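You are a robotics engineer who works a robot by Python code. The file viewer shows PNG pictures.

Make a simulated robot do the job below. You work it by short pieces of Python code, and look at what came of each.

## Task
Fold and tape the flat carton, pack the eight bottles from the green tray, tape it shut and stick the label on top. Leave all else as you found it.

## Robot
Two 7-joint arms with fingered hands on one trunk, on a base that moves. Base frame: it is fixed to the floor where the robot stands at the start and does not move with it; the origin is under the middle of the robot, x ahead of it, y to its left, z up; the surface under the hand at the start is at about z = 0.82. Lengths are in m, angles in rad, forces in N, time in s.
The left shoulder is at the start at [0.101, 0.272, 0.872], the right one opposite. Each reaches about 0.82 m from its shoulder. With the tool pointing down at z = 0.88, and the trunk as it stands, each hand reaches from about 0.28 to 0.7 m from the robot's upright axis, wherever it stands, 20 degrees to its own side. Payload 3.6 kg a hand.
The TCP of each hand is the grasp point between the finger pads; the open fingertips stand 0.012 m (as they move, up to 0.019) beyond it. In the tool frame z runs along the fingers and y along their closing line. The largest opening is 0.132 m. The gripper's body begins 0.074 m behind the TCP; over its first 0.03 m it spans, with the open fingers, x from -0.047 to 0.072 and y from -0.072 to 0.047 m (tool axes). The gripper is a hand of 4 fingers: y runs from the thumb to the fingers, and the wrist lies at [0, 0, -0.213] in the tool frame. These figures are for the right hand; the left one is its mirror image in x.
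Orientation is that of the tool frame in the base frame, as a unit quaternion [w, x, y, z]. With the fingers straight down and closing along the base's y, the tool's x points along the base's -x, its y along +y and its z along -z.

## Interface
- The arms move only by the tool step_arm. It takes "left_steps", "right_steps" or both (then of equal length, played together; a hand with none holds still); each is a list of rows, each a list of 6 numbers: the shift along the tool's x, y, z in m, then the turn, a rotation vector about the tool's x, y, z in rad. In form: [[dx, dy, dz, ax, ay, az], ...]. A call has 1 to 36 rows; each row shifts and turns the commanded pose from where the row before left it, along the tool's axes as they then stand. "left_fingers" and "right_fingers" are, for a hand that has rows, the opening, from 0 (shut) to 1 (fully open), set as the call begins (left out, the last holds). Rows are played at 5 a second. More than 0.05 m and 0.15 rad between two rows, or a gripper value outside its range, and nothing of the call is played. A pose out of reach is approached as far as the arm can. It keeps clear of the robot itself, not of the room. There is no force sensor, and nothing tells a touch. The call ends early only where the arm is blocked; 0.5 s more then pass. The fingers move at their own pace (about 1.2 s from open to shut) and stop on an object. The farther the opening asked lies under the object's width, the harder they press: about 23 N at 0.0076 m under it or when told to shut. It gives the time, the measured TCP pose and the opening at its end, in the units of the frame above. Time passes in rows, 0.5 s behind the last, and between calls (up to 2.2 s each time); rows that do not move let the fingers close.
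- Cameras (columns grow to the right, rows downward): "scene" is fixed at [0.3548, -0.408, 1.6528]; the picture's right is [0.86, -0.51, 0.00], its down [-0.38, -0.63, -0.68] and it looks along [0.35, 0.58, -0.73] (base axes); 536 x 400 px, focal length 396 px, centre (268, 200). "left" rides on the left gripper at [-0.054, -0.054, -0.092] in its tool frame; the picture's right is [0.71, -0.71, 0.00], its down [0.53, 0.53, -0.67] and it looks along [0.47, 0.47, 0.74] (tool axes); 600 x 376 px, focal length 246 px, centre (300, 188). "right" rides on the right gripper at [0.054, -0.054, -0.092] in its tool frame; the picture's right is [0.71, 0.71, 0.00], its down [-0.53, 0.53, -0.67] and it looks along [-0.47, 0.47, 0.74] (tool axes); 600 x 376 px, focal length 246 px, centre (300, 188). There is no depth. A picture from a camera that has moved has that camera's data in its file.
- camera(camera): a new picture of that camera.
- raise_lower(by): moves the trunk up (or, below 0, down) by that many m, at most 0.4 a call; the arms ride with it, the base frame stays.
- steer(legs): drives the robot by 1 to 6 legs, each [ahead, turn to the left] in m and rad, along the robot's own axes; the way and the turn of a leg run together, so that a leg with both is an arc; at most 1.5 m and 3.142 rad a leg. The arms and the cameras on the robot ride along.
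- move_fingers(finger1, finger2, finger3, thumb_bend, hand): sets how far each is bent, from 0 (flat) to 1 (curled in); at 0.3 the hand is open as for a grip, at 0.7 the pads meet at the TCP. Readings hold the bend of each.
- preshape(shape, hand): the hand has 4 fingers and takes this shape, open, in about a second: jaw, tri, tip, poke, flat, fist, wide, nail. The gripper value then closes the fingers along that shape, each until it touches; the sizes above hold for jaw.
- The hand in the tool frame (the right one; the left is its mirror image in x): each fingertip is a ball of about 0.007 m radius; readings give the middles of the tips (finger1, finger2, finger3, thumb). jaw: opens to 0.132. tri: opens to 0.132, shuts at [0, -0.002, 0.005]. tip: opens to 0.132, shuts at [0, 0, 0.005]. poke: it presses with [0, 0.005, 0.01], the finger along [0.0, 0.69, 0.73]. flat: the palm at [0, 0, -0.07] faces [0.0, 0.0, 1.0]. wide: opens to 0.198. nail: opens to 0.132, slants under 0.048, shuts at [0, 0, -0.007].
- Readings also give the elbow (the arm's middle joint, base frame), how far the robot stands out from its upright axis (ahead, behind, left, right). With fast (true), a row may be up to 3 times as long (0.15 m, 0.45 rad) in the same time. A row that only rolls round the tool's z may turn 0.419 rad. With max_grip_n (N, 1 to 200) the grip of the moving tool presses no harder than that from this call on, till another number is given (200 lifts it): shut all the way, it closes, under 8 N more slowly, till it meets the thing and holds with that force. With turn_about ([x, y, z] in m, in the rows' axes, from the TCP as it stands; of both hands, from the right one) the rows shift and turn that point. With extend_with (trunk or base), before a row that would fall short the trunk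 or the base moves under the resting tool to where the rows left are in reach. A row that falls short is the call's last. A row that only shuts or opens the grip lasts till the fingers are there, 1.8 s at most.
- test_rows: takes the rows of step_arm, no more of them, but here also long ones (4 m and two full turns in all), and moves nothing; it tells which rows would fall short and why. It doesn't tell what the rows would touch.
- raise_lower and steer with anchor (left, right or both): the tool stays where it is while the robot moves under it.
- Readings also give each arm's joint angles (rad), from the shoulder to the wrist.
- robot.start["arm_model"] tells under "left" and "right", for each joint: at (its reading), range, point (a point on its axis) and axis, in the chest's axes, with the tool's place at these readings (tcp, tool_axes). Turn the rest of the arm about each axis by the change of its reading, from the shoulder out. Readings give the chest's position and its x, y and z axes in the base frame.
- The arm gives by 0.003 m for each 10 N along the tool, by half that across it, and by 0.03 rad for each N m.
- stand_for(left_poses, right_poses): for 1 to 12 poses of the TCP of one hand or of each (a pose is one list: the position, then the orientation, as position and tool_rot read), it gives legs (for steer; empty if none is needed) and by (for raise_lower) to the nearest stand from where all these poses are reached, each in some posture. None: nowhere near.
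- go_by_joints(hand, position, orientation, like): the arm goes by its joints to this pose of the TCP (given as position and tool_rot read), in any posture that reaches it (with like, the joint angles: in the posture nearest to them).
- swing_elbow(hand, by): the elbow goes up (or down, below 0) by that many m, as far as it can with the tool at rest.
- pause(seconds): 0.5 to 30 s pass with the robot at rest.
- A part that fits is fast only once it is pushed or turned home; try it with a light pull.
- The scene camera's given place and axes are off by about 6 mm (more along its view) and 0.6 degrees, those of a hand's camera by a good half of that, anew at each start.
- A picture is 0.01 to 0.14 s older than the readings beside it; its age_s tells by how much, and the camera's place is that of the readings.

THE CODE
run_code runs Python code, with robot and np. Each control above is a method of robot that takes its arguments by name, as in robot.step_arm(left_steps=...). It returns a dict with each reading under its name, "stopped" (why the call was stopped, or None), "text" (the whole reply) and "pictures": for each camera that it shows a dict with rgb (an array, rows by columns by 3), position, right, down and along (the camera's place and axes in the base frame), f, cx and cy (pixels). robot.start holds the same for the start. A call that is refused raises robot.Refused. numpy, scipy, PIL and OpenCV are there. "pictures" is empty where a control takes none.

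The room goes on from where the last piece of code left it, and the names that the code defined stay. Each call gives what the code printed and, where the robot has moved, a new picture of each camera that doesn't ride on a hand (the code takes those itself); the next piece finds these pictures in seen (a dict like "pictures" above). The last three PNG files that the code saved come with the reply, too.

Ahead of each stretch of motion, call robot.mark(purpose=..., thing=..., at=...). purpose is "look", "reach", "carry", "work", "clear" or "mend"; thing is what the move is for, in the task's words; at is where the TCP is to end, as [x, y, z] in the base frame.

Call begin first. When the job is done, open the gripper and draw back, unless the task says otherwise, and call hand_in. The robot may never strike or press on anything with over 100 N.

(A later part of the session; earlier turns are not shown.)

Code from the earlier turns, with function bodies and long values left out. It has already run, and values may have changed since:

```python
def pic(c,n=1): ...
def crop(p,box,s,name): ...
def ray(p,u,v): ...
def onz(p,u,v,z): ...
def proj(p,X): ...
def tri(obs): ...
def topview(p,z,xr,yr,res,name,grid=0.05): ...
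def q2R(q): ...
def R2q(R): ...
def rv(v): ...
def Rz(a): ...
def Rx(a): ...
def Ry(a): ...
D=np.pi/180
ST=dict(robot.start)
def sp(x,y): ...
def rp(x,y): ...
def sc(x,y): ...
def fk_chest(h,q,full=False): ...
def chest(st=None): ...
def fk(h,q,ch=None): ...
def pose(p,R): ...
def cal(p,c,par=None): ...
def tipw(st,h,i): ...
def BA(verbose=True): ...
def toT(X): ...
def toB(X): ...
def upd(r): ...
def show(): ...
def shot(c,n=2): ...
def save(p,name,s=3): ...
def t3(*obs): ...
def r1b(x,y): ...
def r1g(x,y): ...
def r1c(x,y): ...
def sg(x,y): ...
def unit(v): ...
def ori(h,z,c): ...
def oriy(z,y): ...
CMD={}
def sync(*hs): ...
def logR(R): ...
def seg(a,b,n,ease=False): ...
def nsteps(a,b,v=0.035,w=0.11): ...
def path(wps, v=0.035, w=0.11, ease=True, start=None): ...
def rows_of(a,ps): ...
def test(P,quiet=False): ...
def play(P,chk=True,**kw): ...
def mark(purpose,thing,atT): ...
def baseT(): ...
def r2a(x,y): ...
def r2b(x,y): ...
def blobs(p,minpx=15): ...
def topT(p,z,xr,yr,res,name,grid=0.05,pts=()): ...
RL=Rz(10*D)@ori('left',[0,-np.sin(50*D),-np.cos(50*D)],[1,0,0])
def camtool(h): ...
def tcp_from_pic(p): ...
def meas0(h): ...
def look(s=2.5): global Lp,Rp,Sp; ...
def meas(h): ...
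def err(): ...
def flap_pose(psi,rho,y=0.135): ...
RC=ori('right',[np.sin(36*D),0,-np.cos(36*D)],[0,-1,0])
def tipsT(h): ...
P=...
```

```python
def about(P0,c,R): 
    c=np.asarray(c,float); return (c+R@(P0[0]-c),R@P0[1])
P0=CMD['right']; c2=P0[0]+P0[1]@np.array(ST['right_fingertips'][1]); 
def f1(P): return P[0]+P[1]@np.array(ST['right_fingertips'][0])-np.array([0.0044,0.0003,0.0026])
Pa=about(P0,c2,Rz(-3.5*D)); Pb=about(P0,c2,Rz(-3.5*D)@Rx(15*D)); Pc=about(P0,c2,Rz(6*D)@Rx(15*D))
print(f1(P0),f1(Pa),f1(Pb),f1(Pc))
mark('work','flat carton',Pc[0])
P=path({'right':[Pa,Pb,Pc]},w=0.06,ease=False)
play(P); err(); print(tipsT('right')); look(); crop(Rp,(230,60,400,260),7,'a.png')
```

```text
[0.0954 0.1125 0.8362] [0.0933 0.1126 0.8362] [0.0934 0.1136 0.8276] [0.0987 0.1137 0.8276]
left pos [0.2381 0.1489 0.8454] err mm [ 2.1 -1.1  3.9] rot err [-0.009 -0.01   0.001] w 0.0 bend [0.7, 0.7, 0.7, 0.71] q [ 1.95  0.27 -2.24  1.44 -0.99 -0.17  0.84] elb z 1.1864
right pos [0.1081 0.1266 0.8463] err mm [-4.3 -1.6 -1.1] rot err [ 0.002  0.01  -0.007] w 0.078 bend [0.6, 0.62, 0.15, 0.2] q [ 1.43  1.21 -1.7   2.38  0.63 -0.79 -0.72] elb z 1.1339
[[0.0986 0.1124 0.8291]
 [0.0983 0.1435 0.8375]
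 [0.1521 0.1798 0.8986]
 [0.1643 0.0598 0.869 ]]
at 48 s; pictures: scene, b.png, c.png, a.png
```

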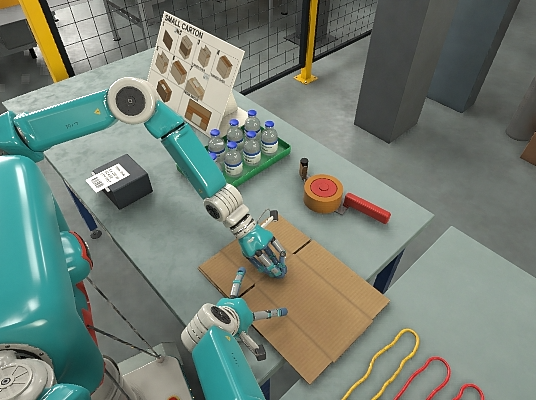

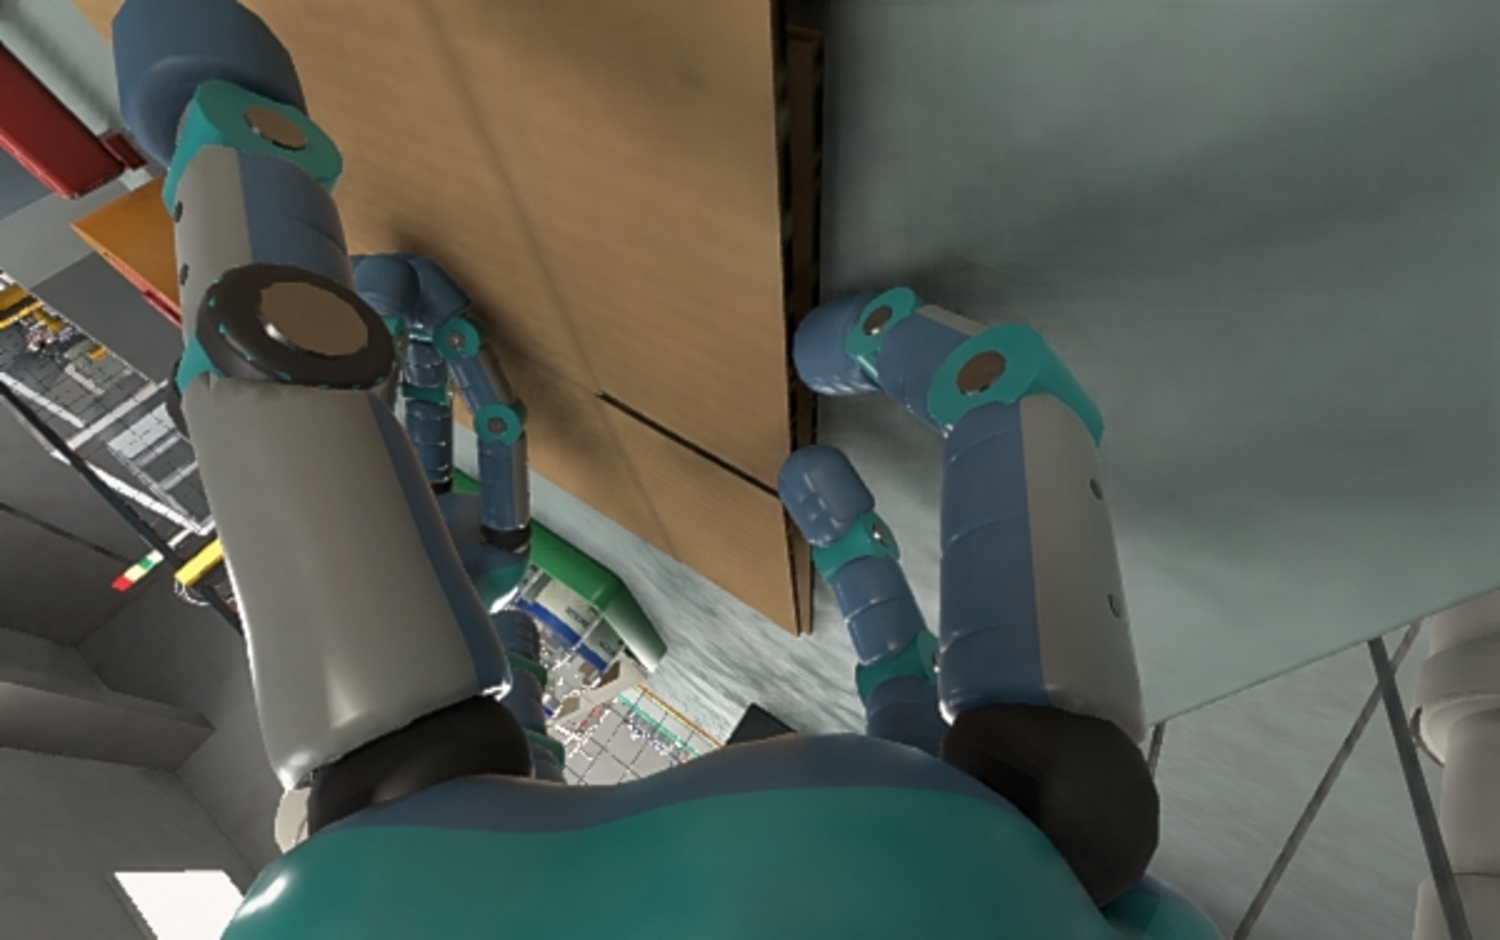

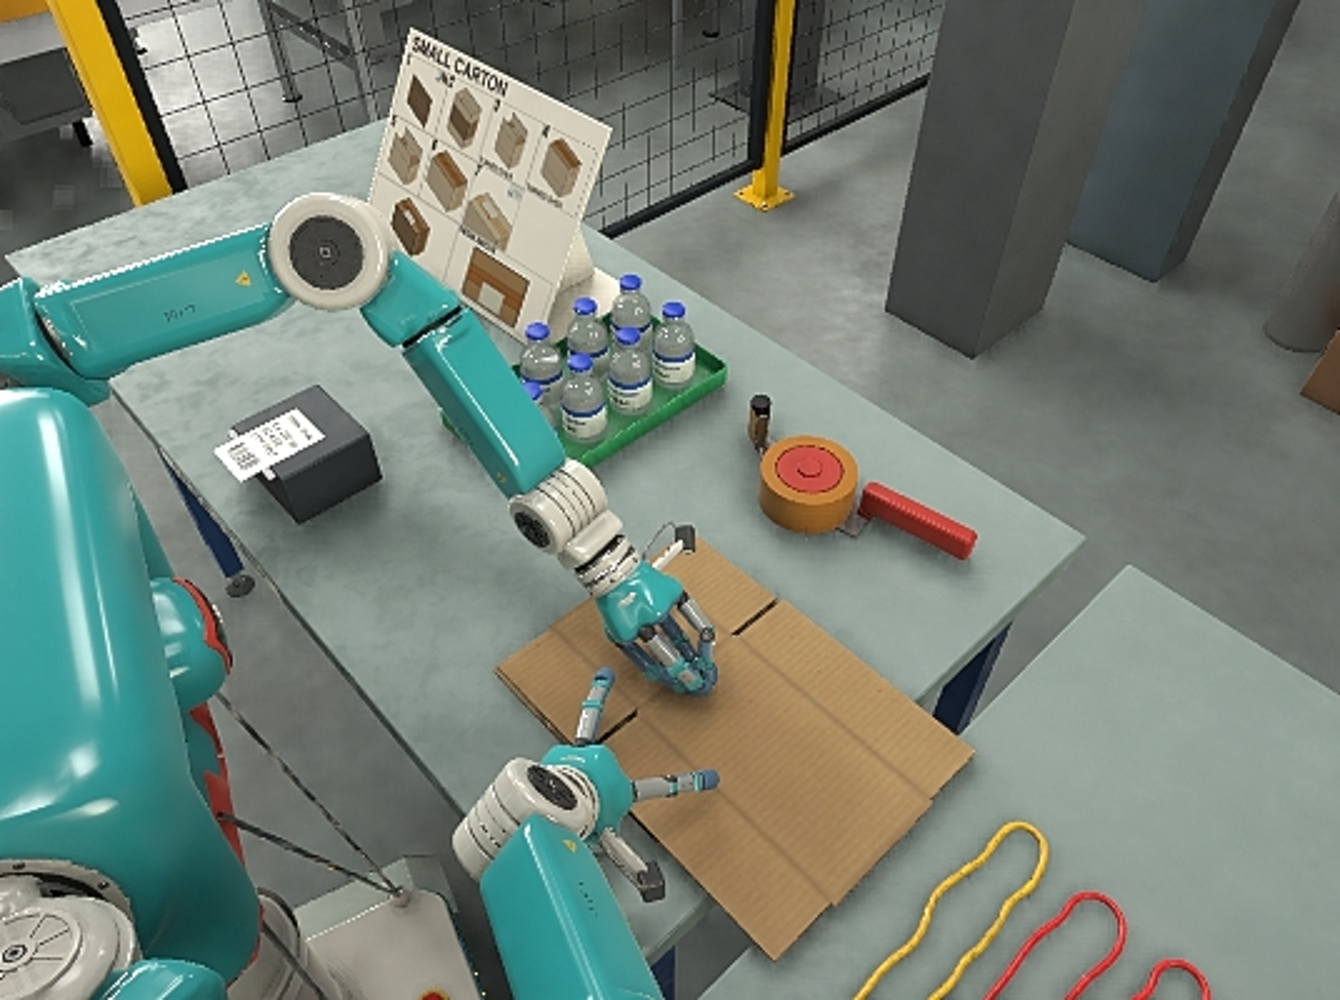

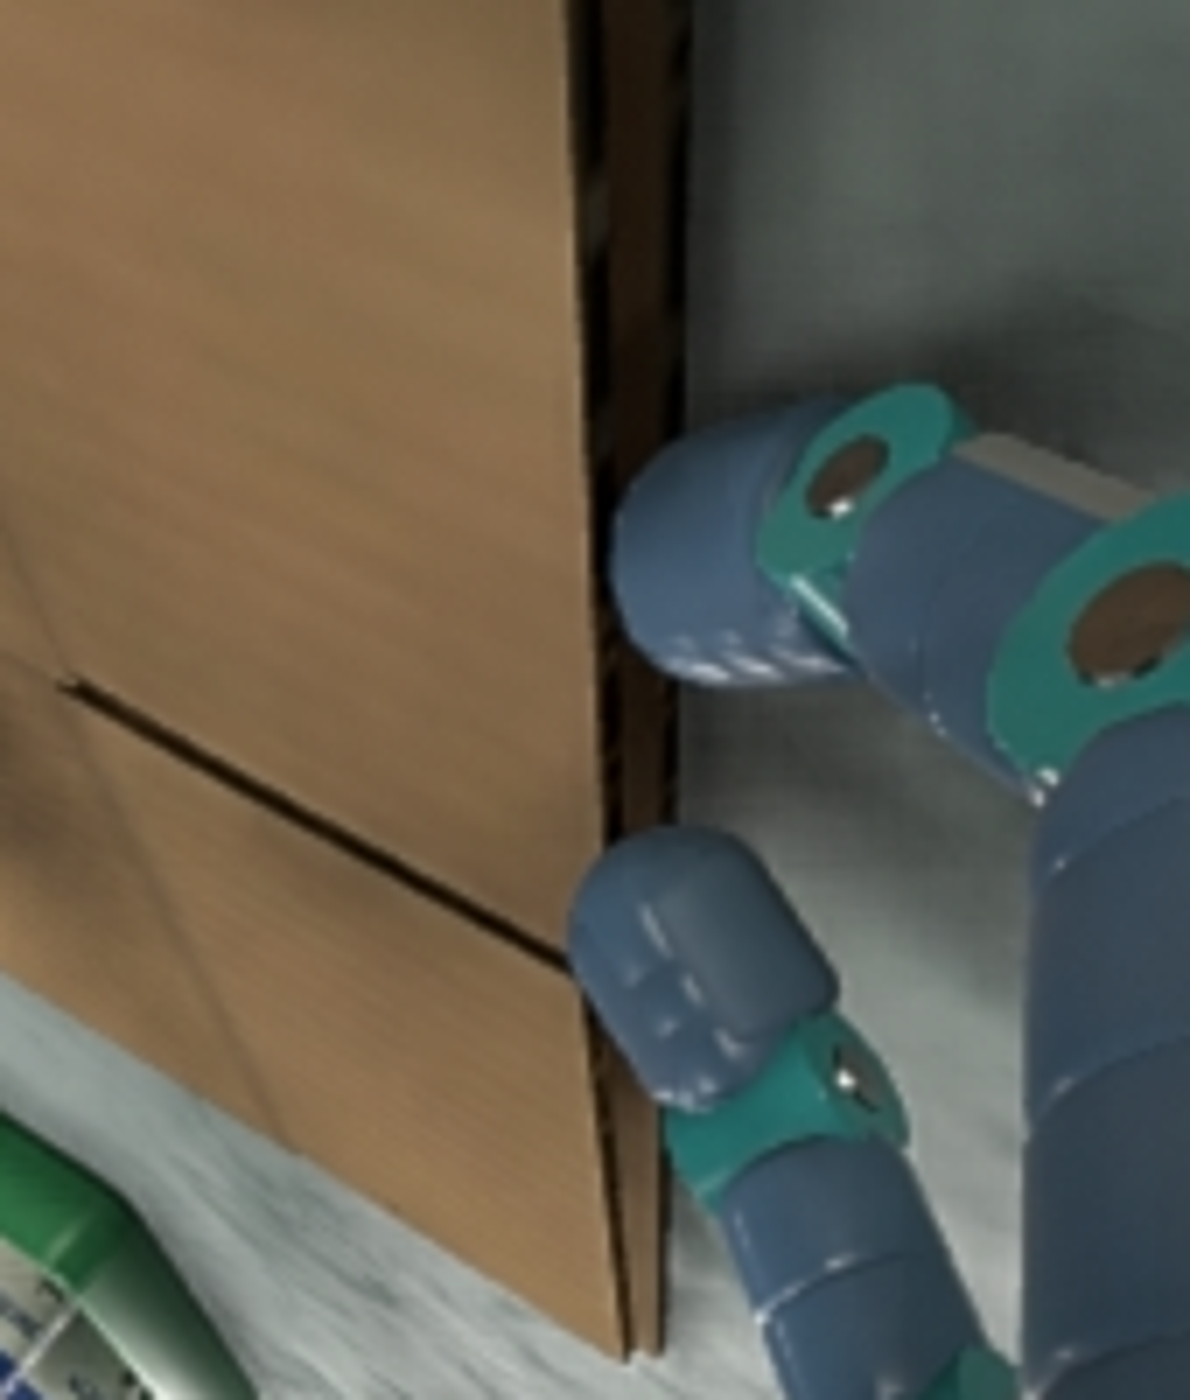

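```python
RL1=ori('left',[0,-np.sin(35*D),-np.cos(35*D)],[1,0,0])
OPEN=np.array([[-.073,0,.005],[0,.073,.005],[.073,0,.005],[0,-.073,.005]]); print(OPEN@RL1.T)
mark('mend','flat carton',[0.238,0.263,0.885])
P=path({'right':[([0.094,0.138,0.846],RC),None,None],'left':[None,([0.238,0.17,0.89],RL),([0.238,0.263,0.885],RL1)]},v=[0.008,0.025,0.025],w=0.08,ease=False)
n0=len(path({'right':[([0.094,0.138,0.846],RC),None],'left':[None,([0.238,0.17,0.89],RL)]},v=[0.008,0.025],w=0.08)['left'])
play({h:P[h][:n0] for h in P}); play({'left':P['left'][n0:]+[P['left'][-1]]*2},left_fingers=1.0); err(); print(tipsT('left'),tipsT('right')); look()
```

```text
[[ 0.0516  0.0394 -0.0337]
 [-0.0516  0.0394 -0.0337]
 [-0.0516 -0.0452  0.0255]
 [ 0.0516 -0.0452  0.0255]]
left pos [0.2371 0.2623 0.8839] err mm [-0.9 -0.7 -1.1] rot err [ 0.001 -0.003  0.002] w 0.1315 bend [0.3, 0.3, 0.3, 0.3] q [ 1.85  0.69 -1.91  1.66 -1.08  0.43  0.51] elb z 1.2016
right pos [0.0936 0.1365 0.8463] err mm [-0.4 -1.5  0.3] rot err [ 0.006  0.002 -0.001] w 0.0789 bend [0.6, 0.62, 0.15, 0.23] q [ 1.49  0.99 -1.7   2.46  0.61 -1.28 -0.58] elb z 1.1255
[[0.2885 0.3029 0.8508]
 [0.1861 0.3011 0.8494]
 [0.1858 0.2167 0.9088]
 [0.2888 0.2169 0.9101]] [[0.0828 0.12   0.833 ]
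 [0.0856 0.1515 0.8332]
 [0.1422 0.1971 0.8848]
 [0.1427 0.0724 0.888 ]]
at 52 s; pictures: scene, a.png, b.png, c.png
```

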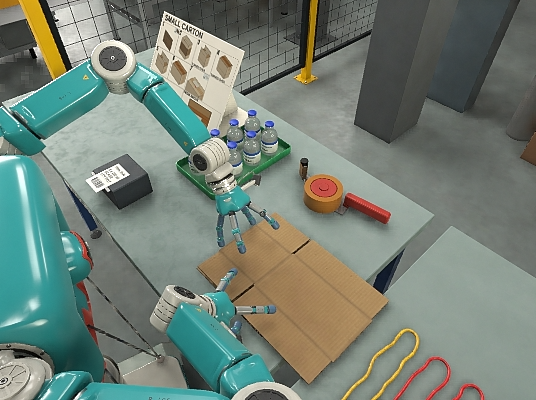

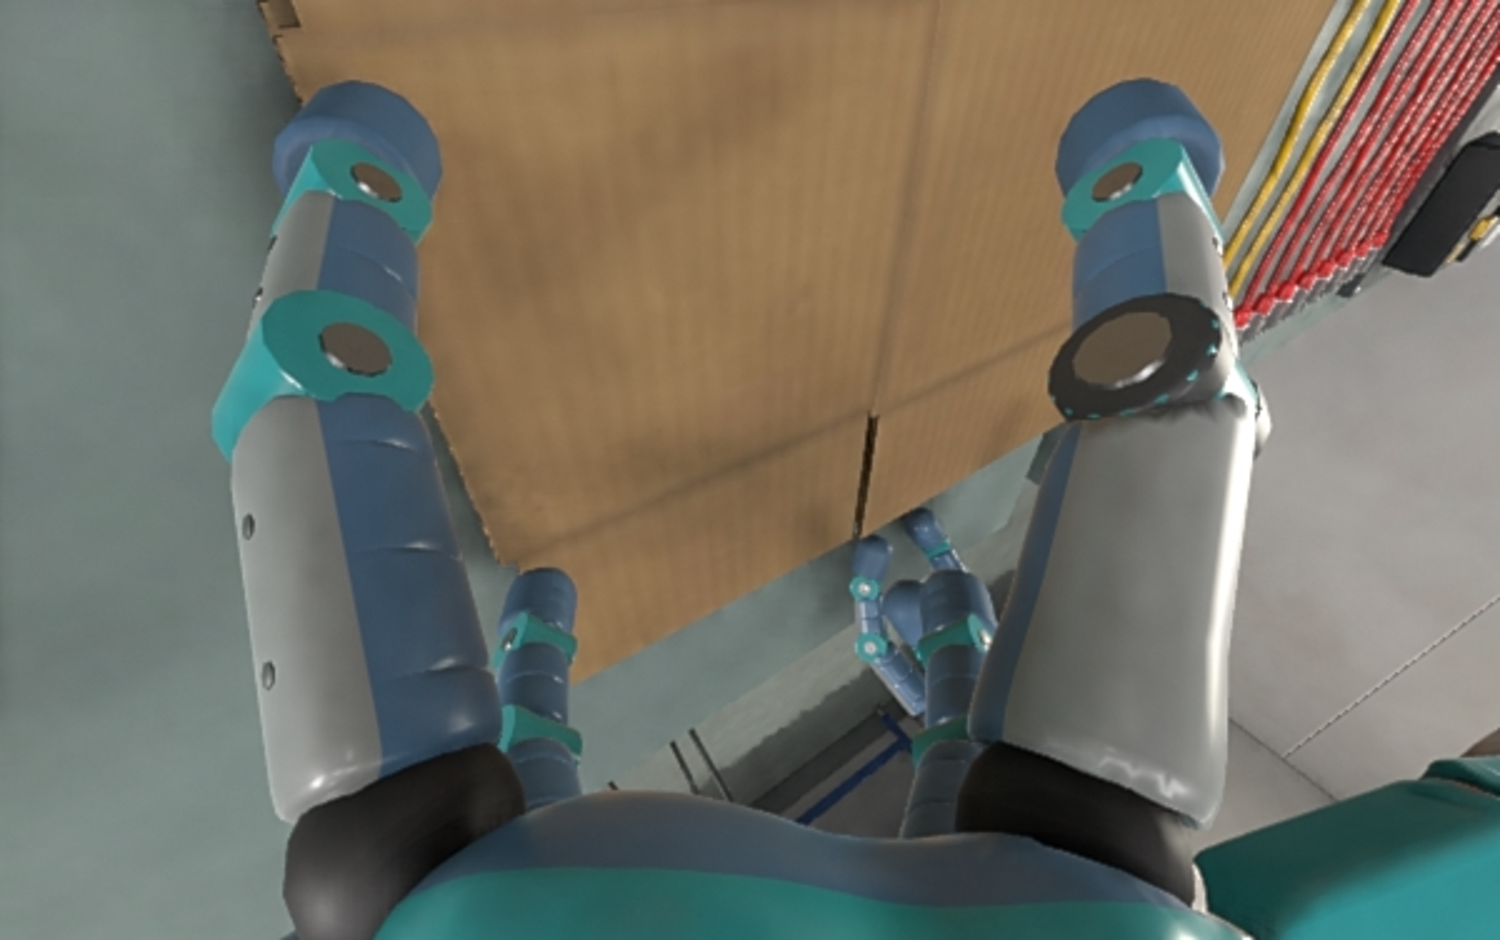

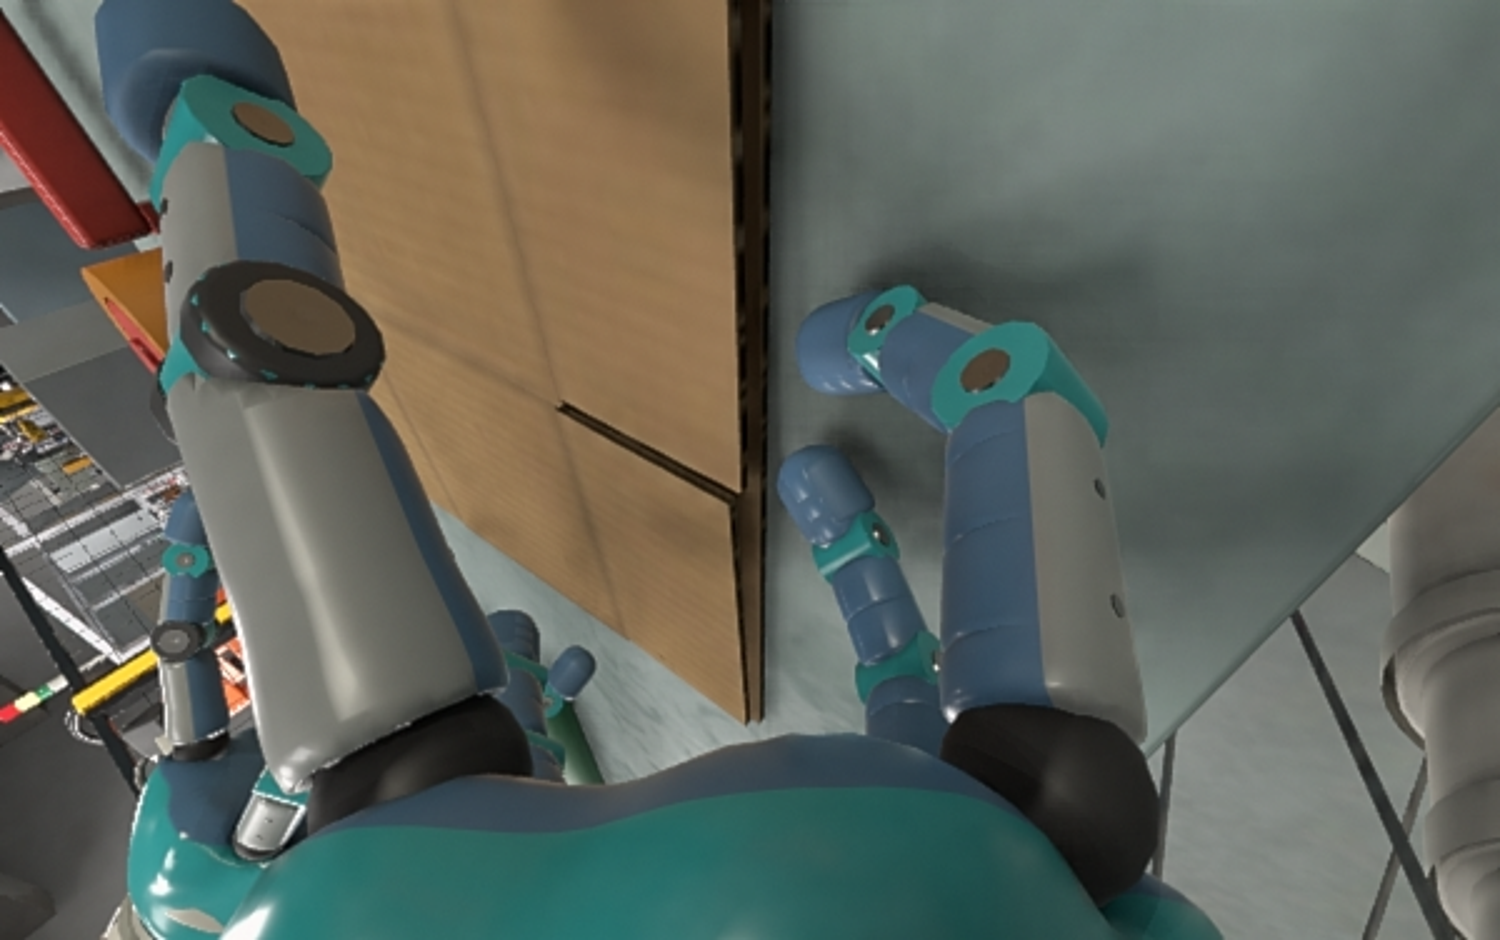

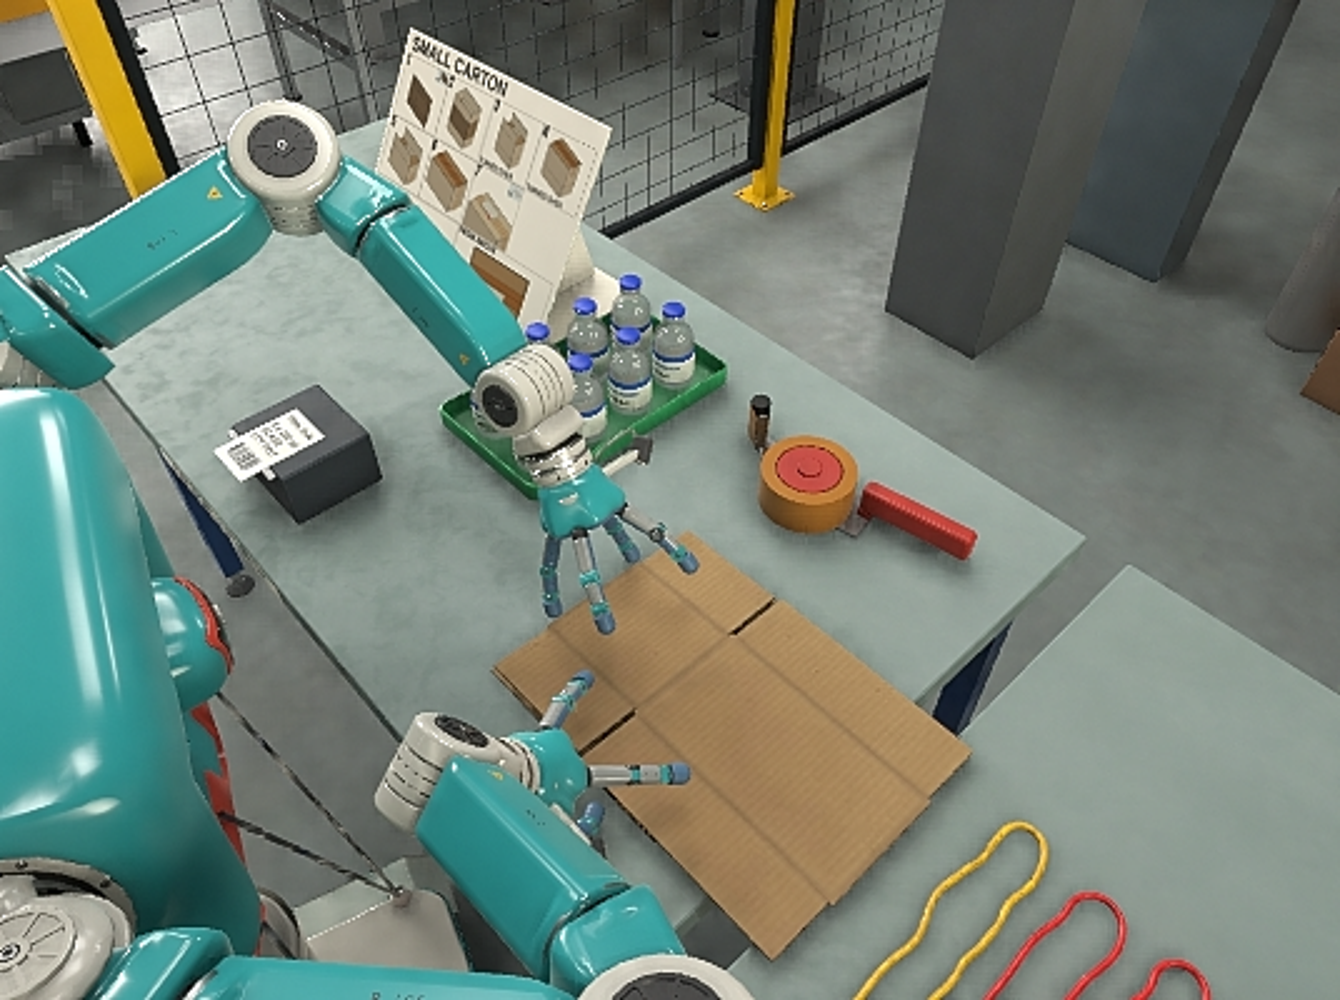

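```python
print('A',[toT(onz(Lp,u/2.5,v/2.5,0.826)) for u,v in [(280,38),(303,100),(435,412),(498,560)]])
print('B',t3((Lp,875/2.5,413/2.5),(Rp,559/2.5,405/2.5),(Sp,635/2.5,711/2.5)))
print('long tip',t3((Lp,863/2.5,537/2.5),(Rp,741/2.5,493/2.5)),'short tip',t3((Lp,853/2.5,540/2.5),(Rp,733/2.5,505/2.5)))
for z in [0.828,0.830,0.8315]: print(z,toT(onz(Rp,728/2.5,30/2.5,z)),toT(onz(Rp,741/2.5,490/2.5,z)),toT(onz(Rp,733/2.5,507/2.5,z)))
print(toT(onz(Rp,772/2.5,30/2.5,0.82)),toT(onz(Rp,767/2.5,490/2.5,0.82)),toT(onz(Rp,763/2.5,718/2.5,0.82)))
crop(Rp,(270,120,340,300),8,'a.png')
```

```text
A [array([0.3001, 0.3075, 0.826 ]), array([0.2921, 0.3079, 0.826 ]), array([0.2316, 0.3077, 0.826 ]), array([0.1807, 0.3075, 0.826 ])]
B (array([0.1752, 0.1702, 0.8313]), [[-1.2, 1.1], [-1.2, -0.7], [0.2, 0.1]])
long tip (array([0.1046, 0.1652, 0.8331]), [[-0.4, 1.1], [-0.8, -2.0]]) short tip (array([0.1071, 0.1714, 0.833 ]), [[-0.3, 0.8], [-0.5, -1.4]])
0.828 [0.1083 0.0738 0.828 ] [0.1079 0.1717 0.828 ] [0.1107 0.1797 0.828 ]
0.83 [0.1067 0.0735 0.83  ] [0.1063 0.1693 0.83  ] [0.1091 0.1771 0.83  ]
0.8315 [0.1056 0.0733 0.8315] [0.1052 0.1674 0.8315] [0.1079 0.1751 0.8315]
[0.1056 0.0744 0.82  ] [0.1051 0.1764 0.82  ] [0.1053 0.3073 0.82  ]
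at 52 s; pictures: a.png
```

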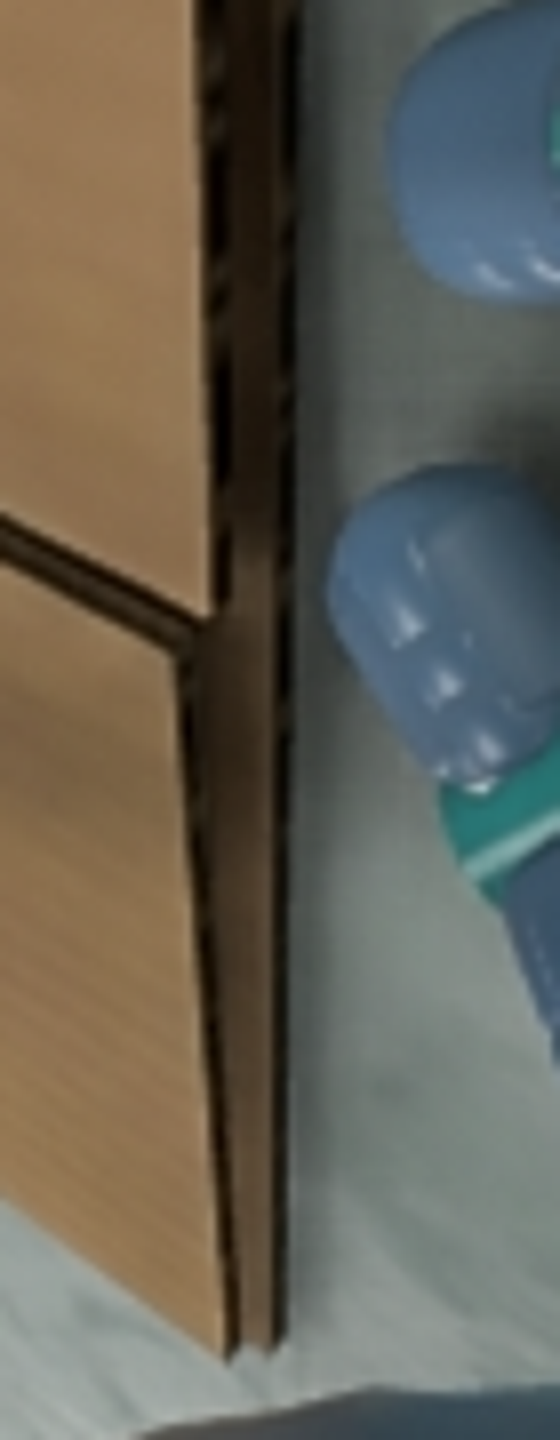

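```python
mark('work','flat carton',[0.1115,0.138,0.856])
P=path({'left':[([0.24,0.268,0.870],RL1),([0.24,0.2675,0.860],RL1),None,None],'right':[([0.097,0.138,0.843],RC),([0.102,0.138,0.8406],RC),([0.1105,0.138,0.8406],RC),([0.112,0.138,0.856],RC)]},v=[0.008,0.004,0.003,0.004],ease=False)
play(P); err(); print(tipsT('left'),tipsT('right')); look()
```

```text
left pos [0.2407 0.2682 0.8665] err mm [0.7 0.7 6.5] rot err [ 0.012 -0.003  0.003] w 0.1319 bend [0.3, 0.3, 0.3, 0.3] q [ 1.82  0.68 -1.93  1.64 -1.09  0.41  0.5 ] elb z 1.1884
right pos [0.1091 0.1369 0.8541] err mm [-2.9 -1.1 -1.9] rot err [0.004 0.002 0.   ] w 0.0778 bend [0.6, 0.61, 0.15, 0.31] q [ 1.53  0.99 -1.7   2.41  0.66 -1.24 -0.61] elb z 1.138
[[0.2921 0.3092 0.8338]
 [0.1891 0.3064 0.8327]
 [0.1894 0.2223 0.8909]
 [0.2924 0.2226 0.8922]] [[0.0983 0.1203 0.8408]
 [0.1004 0.1514 0.8408]
 [0.1576 0.1976 0.8924]
 [0.1573 0.0734 0.8948]]
at 55 s; pictures: scene, a.png, b.png, c.png
```

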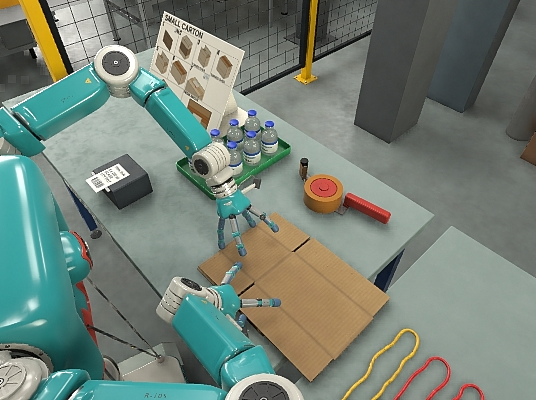

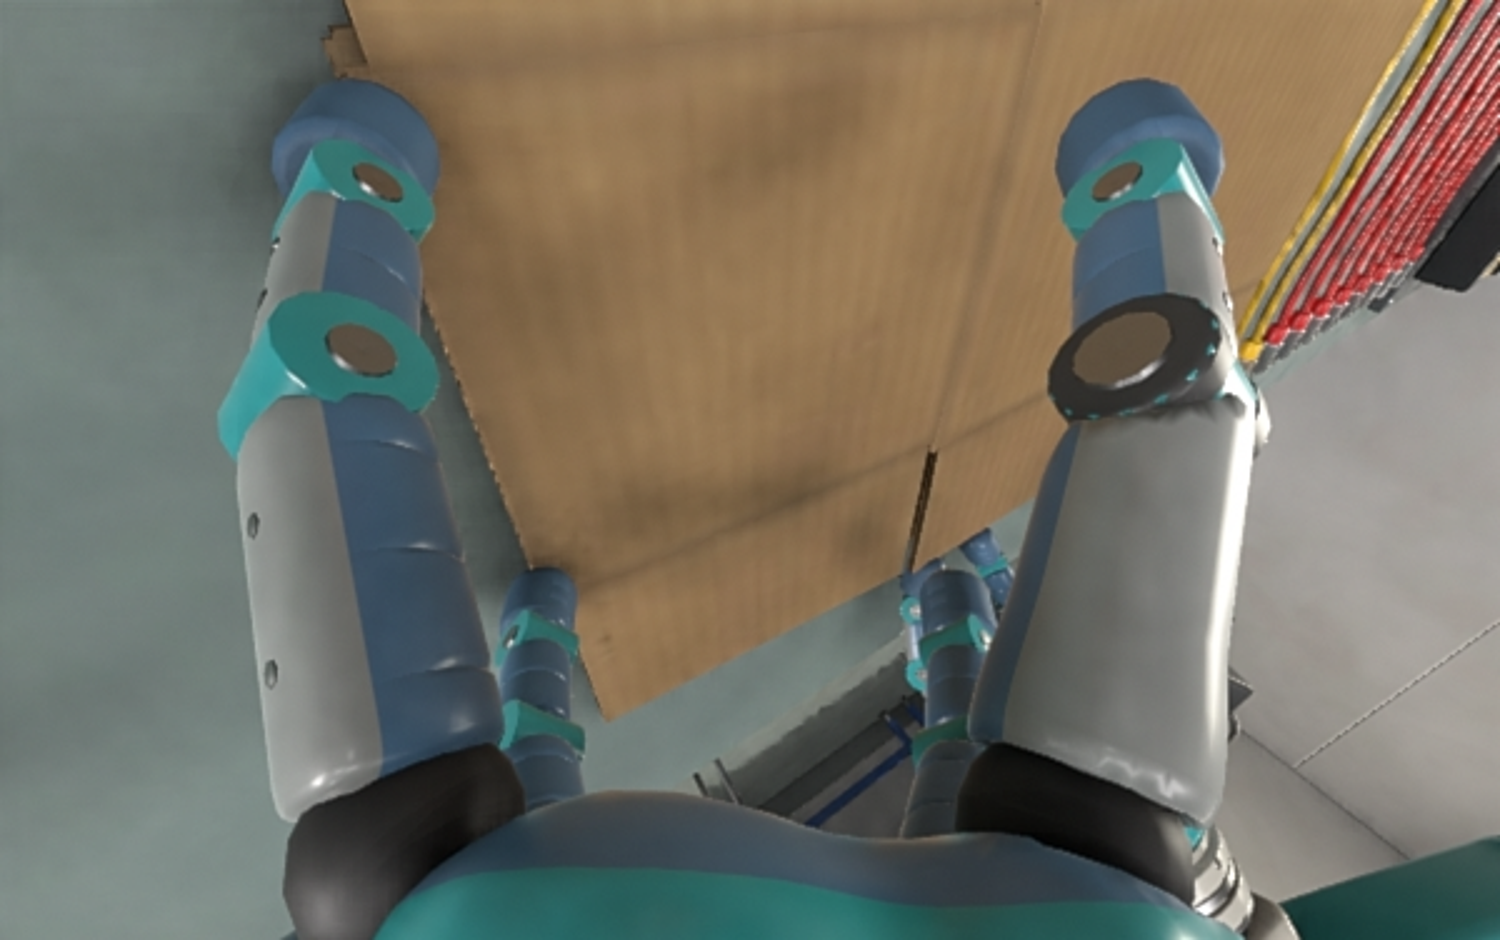

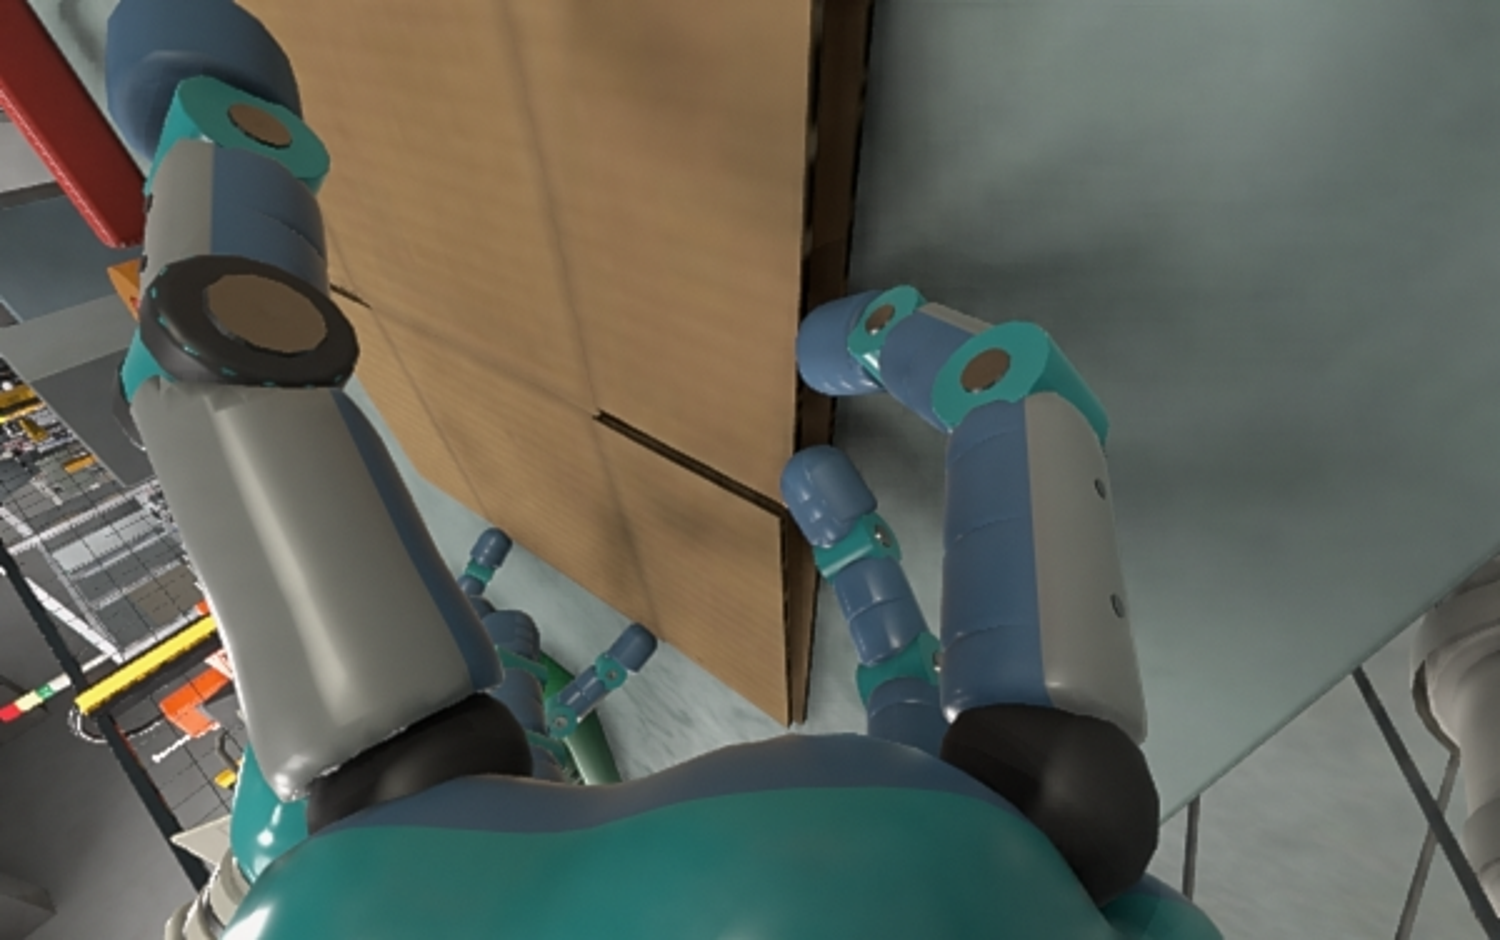

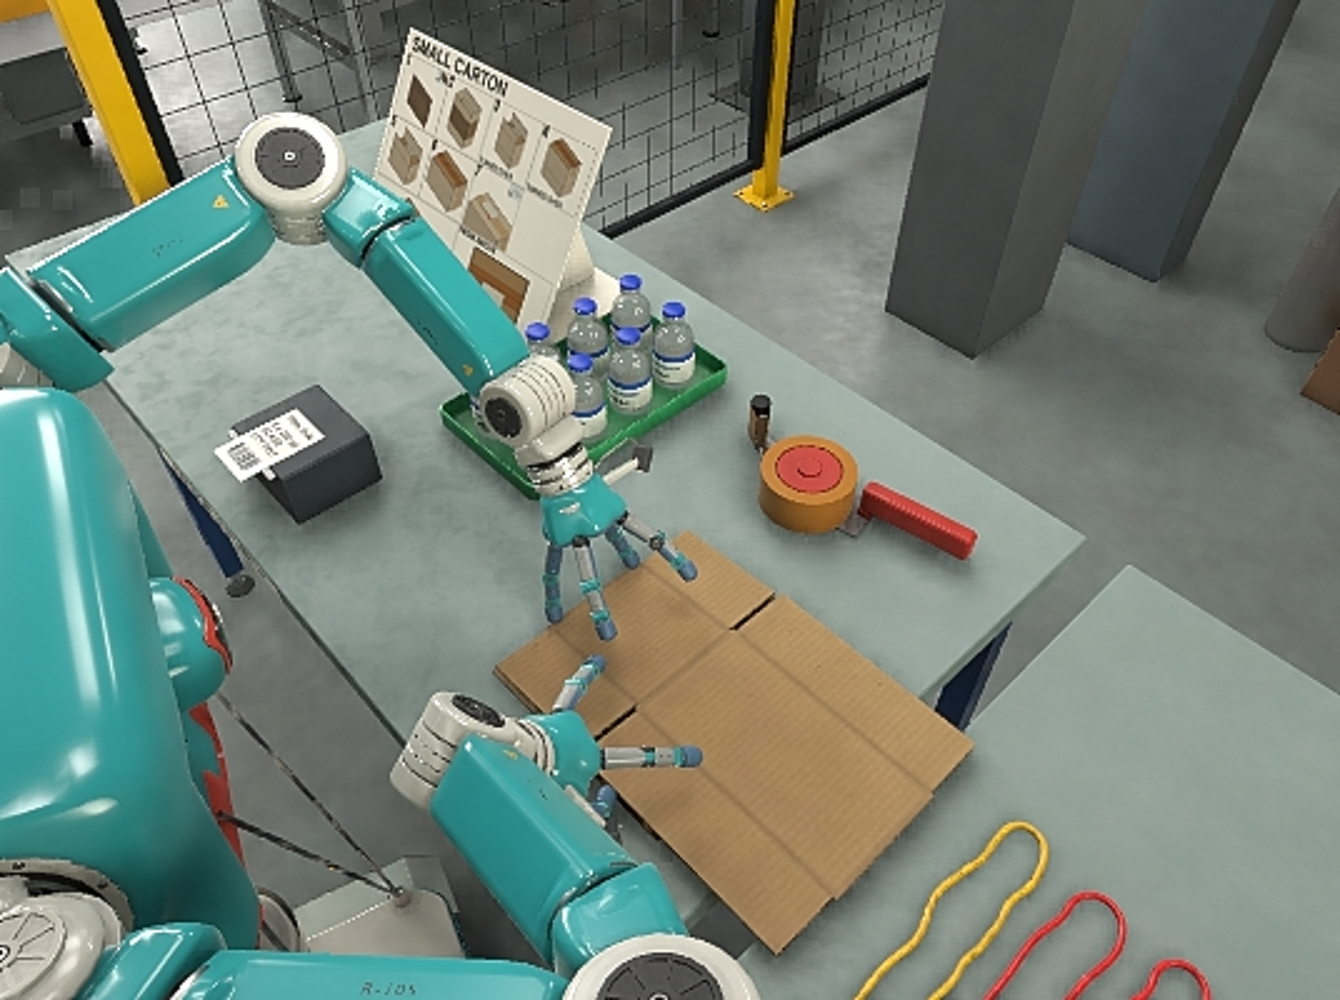

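```python
print('B',t3((Lp,934/2.5,450/2.5),(Rp,597/2.5,414/2.5),(Sp,636/2.5,708/2.5)))
for z in [0.836,0.840,0.843,0.846]: print(z,toT(onz(Rp,811/2.5,30/2.5,z)),toT(onz(Rp,796/2.5,430/2.5,z)),toT(onz(Rp,779/2.5,517/2.5,z)))
for z in [0.82,0.825,0.83]: print(z,toT(onz(Rp,872/2.5,30/2.5,z)),toT(onz(Rp,835/2.5,430/2.5,z)),toT(onz(Rp,804/2.5,722/2.5,z)))
crop(Rp,(280,0,380,300),5,'a.png'); crop(Sp,(185,205,395,390),7,'b.png')
```

```text
B (array([0.175 , 0.1695, 0.8373]), [[0.1, -0.7], [-0.4, 0.8], [-0.1, 0.2]])
0.836 [0.109  0.0733 0.836 ] [0.1078 0.1449 0.836 ] [0.1114 0.1745 0.836 ]
0.84 [0.1065 0.0728 0.84  ] [0.1054 0.1412 0.84  ] [0.1088 0.1696 0.84  ]
0.843 [0.1047 0.0724 0.843 ] [0.1036 0.1385 0.843 ] [0.1069 0.1659 0.843 ]
0.846 [0.1029 0.072  0.846 ] [0.1018 0.1357 0.846 ] [0.105  0.1621 0.846 ]
0.82 [0.1074 0.0747 0.82  ] [0.1063 0.1544 0.82  ] [0.1058 0.3055 0.82  ]
0.825 [0.1049 0.0741 0.825 ] [0.1038 0.1501 0.825 ] [0.1034 0.2941 0.825 ]
0.83 [0.1024 0.0735 0.83  ] [0.1014 0.1458 0.83  ] [0.101  0.2828 0.83  ]
at 55 s; pictures: a.png, b.png
```

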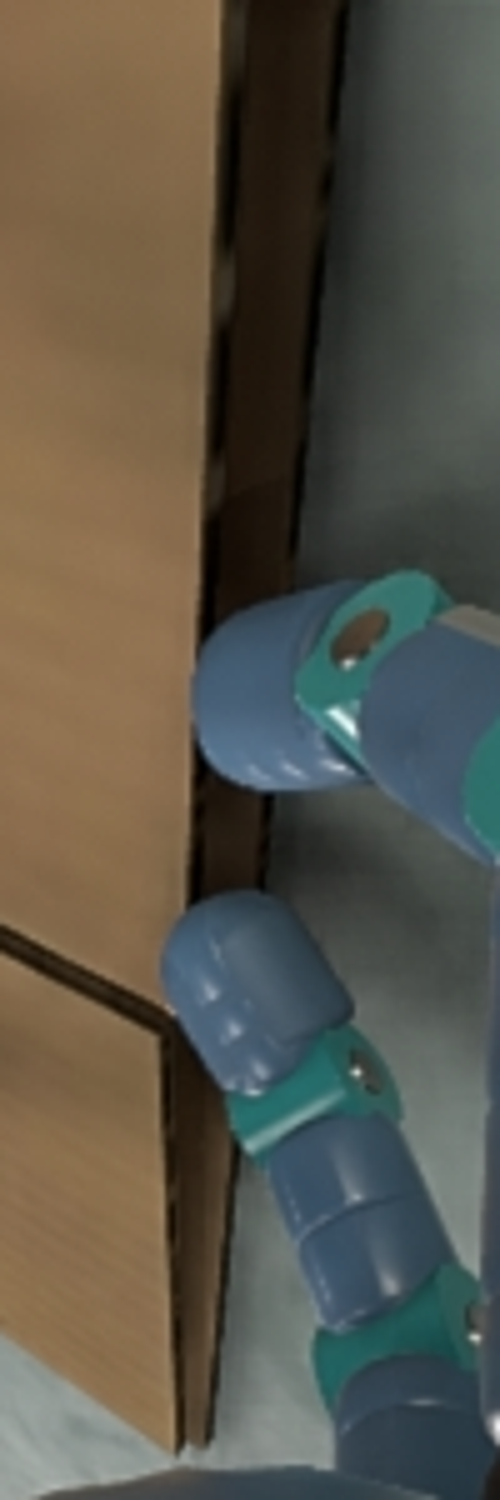

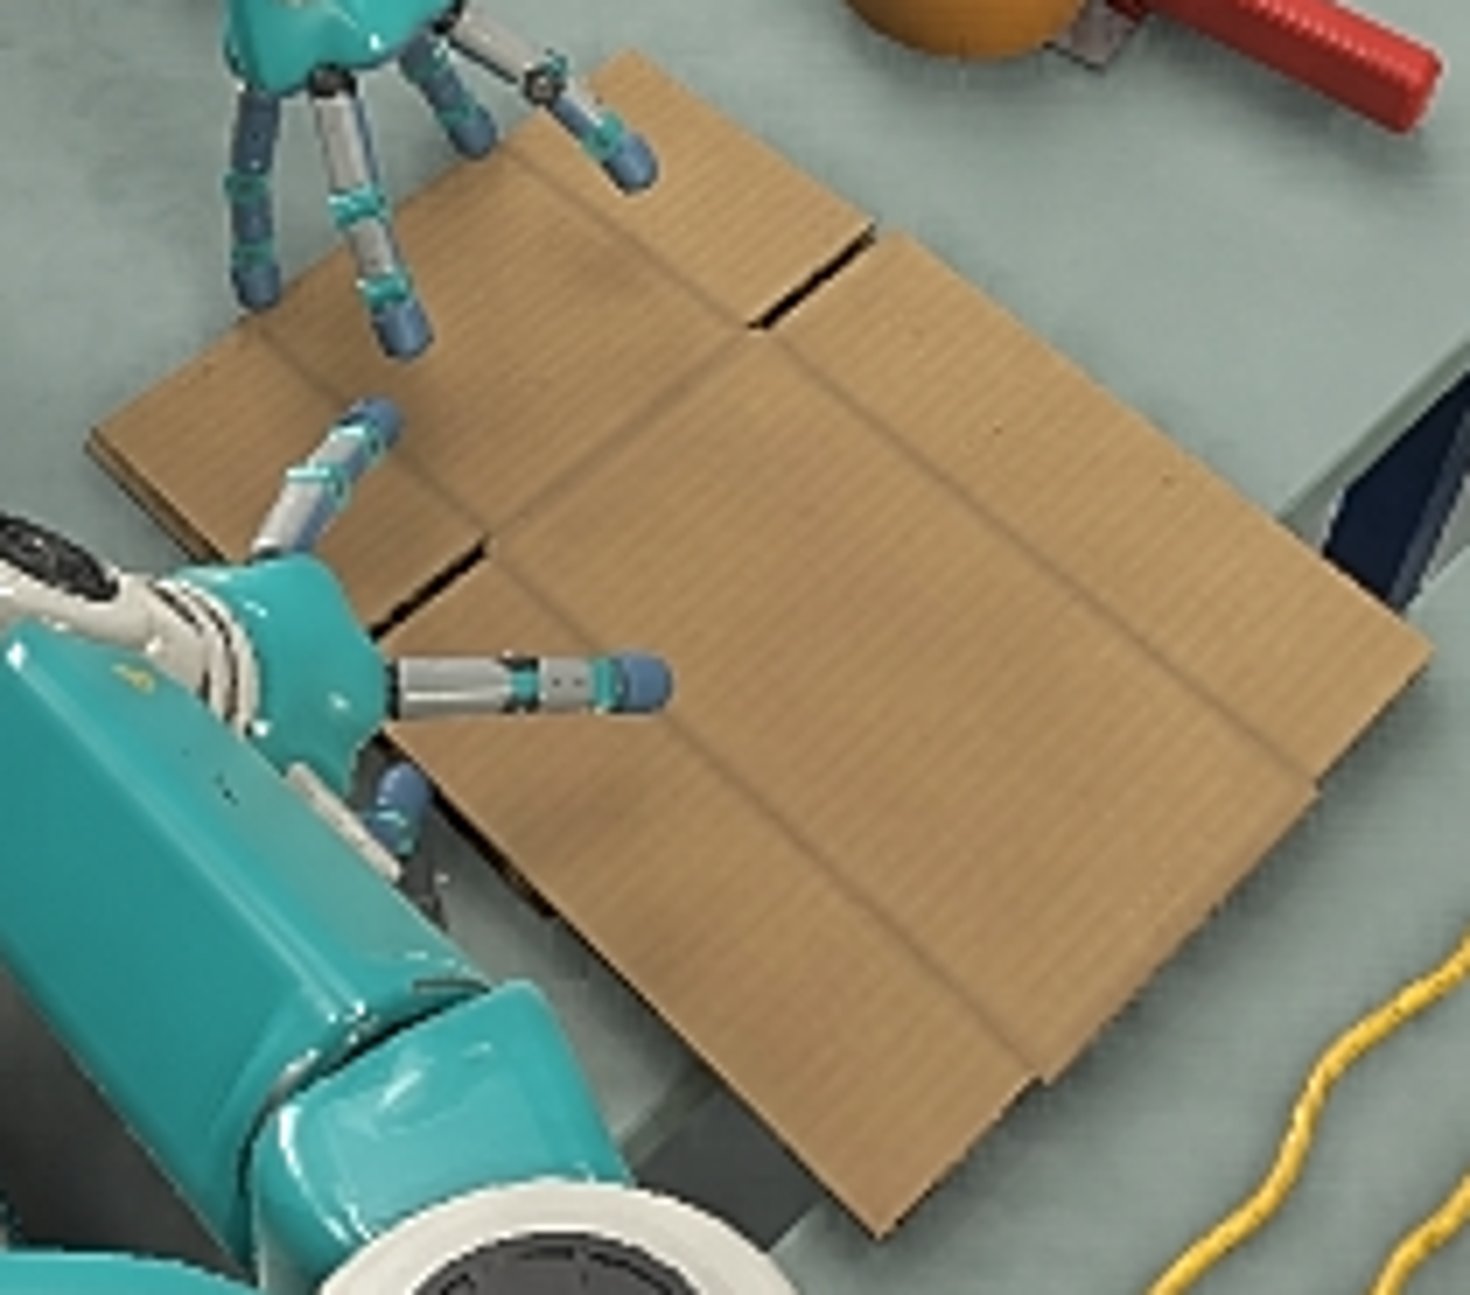

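```python
Rq=shot('right')
for p in [Rp,Rq]:
    print(p['position'],p['age_s'])
    for v in [10,70,170]:
        print(v,p['rgb'][v,310:355].astype(int).sum(1))
print(robot.test_rows(right_steps=[[0,0,0,0,0,0]]).keys())
```

```text
[ 0.4931 -0.1008  0.9274] 0.019
10 [326 327 327 326 325 327 329 330 329 329 331 333 337 325 157 116 115 108 111  58  68  69  66  66  70  63  62  61  73  74  78  77  81  83  91  92  54  12  13
  91 110 120 127 135 148]
70 [289 289 288 290 290 290 290 284 282 283 284 220 106  48  10  13  52  63  60  61  61  66  65  65  69  70  73  74  76  78  52  10  16  97 122 122 128 127 133
 146 158 160 172 178 180]
170 [313 312 308 300 296 302 314 226  73   8  33  88  80  78  82  82  84  85  84  89  92  57  23  42  76  77  78  84  90 105 115 112 111 116 124 126 127 138 147
 150 154 162 170 175 178]
[ 0.4931 -0.1008  0.9274] 0.019
10 [320 320 322 321 322 320 321 325 325 325 327 326 331 318 152 115 114 107 109  56  64  66  66  66  65  66  60  62  70  75  75  79  79  82  96  88  53  12  12
  88 111 118 123 132 143]
70 [284 284 287 285 284 284 283 278 280 276 285 216 105  47  10  11  50  62  62  60  58  63  65  61  65  71  70  71  75  80  52  13  14  93 118 119 126 125 131
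 143 153 162 171 176 178]
170 [308 306 301 299 293 302 311 224  75   9  33  84  79  78  78  78  78  84  84  84  89  59  20  42  75  76  77  81  89 102 109 111 114 119 122 127 127 139 139
 147 149 159 165 173 175]
dict_keys(['stopped', 'text', 'every row is in reach', 'right fingertips at the last pose, as now bent (base frame)', 'pictures'])
at 55 s; pictures: scene
```

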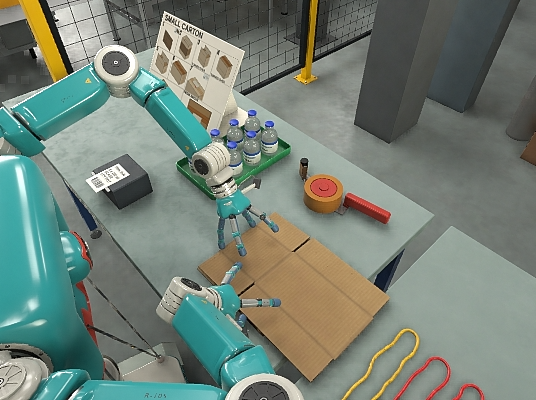

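```python
r=upd(robot.pause(seconds=1.0)); err()
Rq=shot('right')
for p in [Rq]:
    print(p['position'],p['age_s'])
    for v in [10,70,170]:
        print(v,p['rgb'][v,310:355].astype(int).sum(1))
```

```text
left pos [0.2407 0.2686 0.8661] err mm [0.7 1.1 6.1] rot err [ 0.012 -0.006  0.003] w 0.1314 bend [0.3, 0.3, 0.3, 0.3] q [ 1.82  0.68 -1.93  1.64 -1.09  0.41  0.5 ] elb z 1.1884
right pos [0.1087 0.1372 0.8546] err mm [-3.3 -0.8 -1.4] rot err [ 0.003  0.001 -0.002] w 0.0792 bend [0.6, 0.61, 0.15, 0.23] q [ 1.53  0.99 -1.7   2.42  0.66 -1.24 -0.61] elb z 1.138
[ 0.4931 -0.101   0.9278] 0.019
10 [324 329 329 330 329 331 335 335 336 342 336 342 351 258 138 122 116 112 100  62  54  59  59  61  62  63  65  66  73  78  81  85  83  93  99 107  66  27   7
  69 119 123 125 137 146]
70 [284 284 285 287 290 291 288 287 285 288 296 184  88  37  12  30  57  66  67  66  66  65  67  69  70  73  73  76  78  78  73  36   2  46 121 116 123 126 125
 137 148 155 165 175 179]
170 [314 308 311 299 295 302 313 176  46  10  24  61  60  63  64  68  70  74  81  84  87  86  39  30  70  77  78  83  88 102 104 106 119 122 128 131 137 149 148
 150 150 154 161 162 168]
at 56 s; pictures: scene
```

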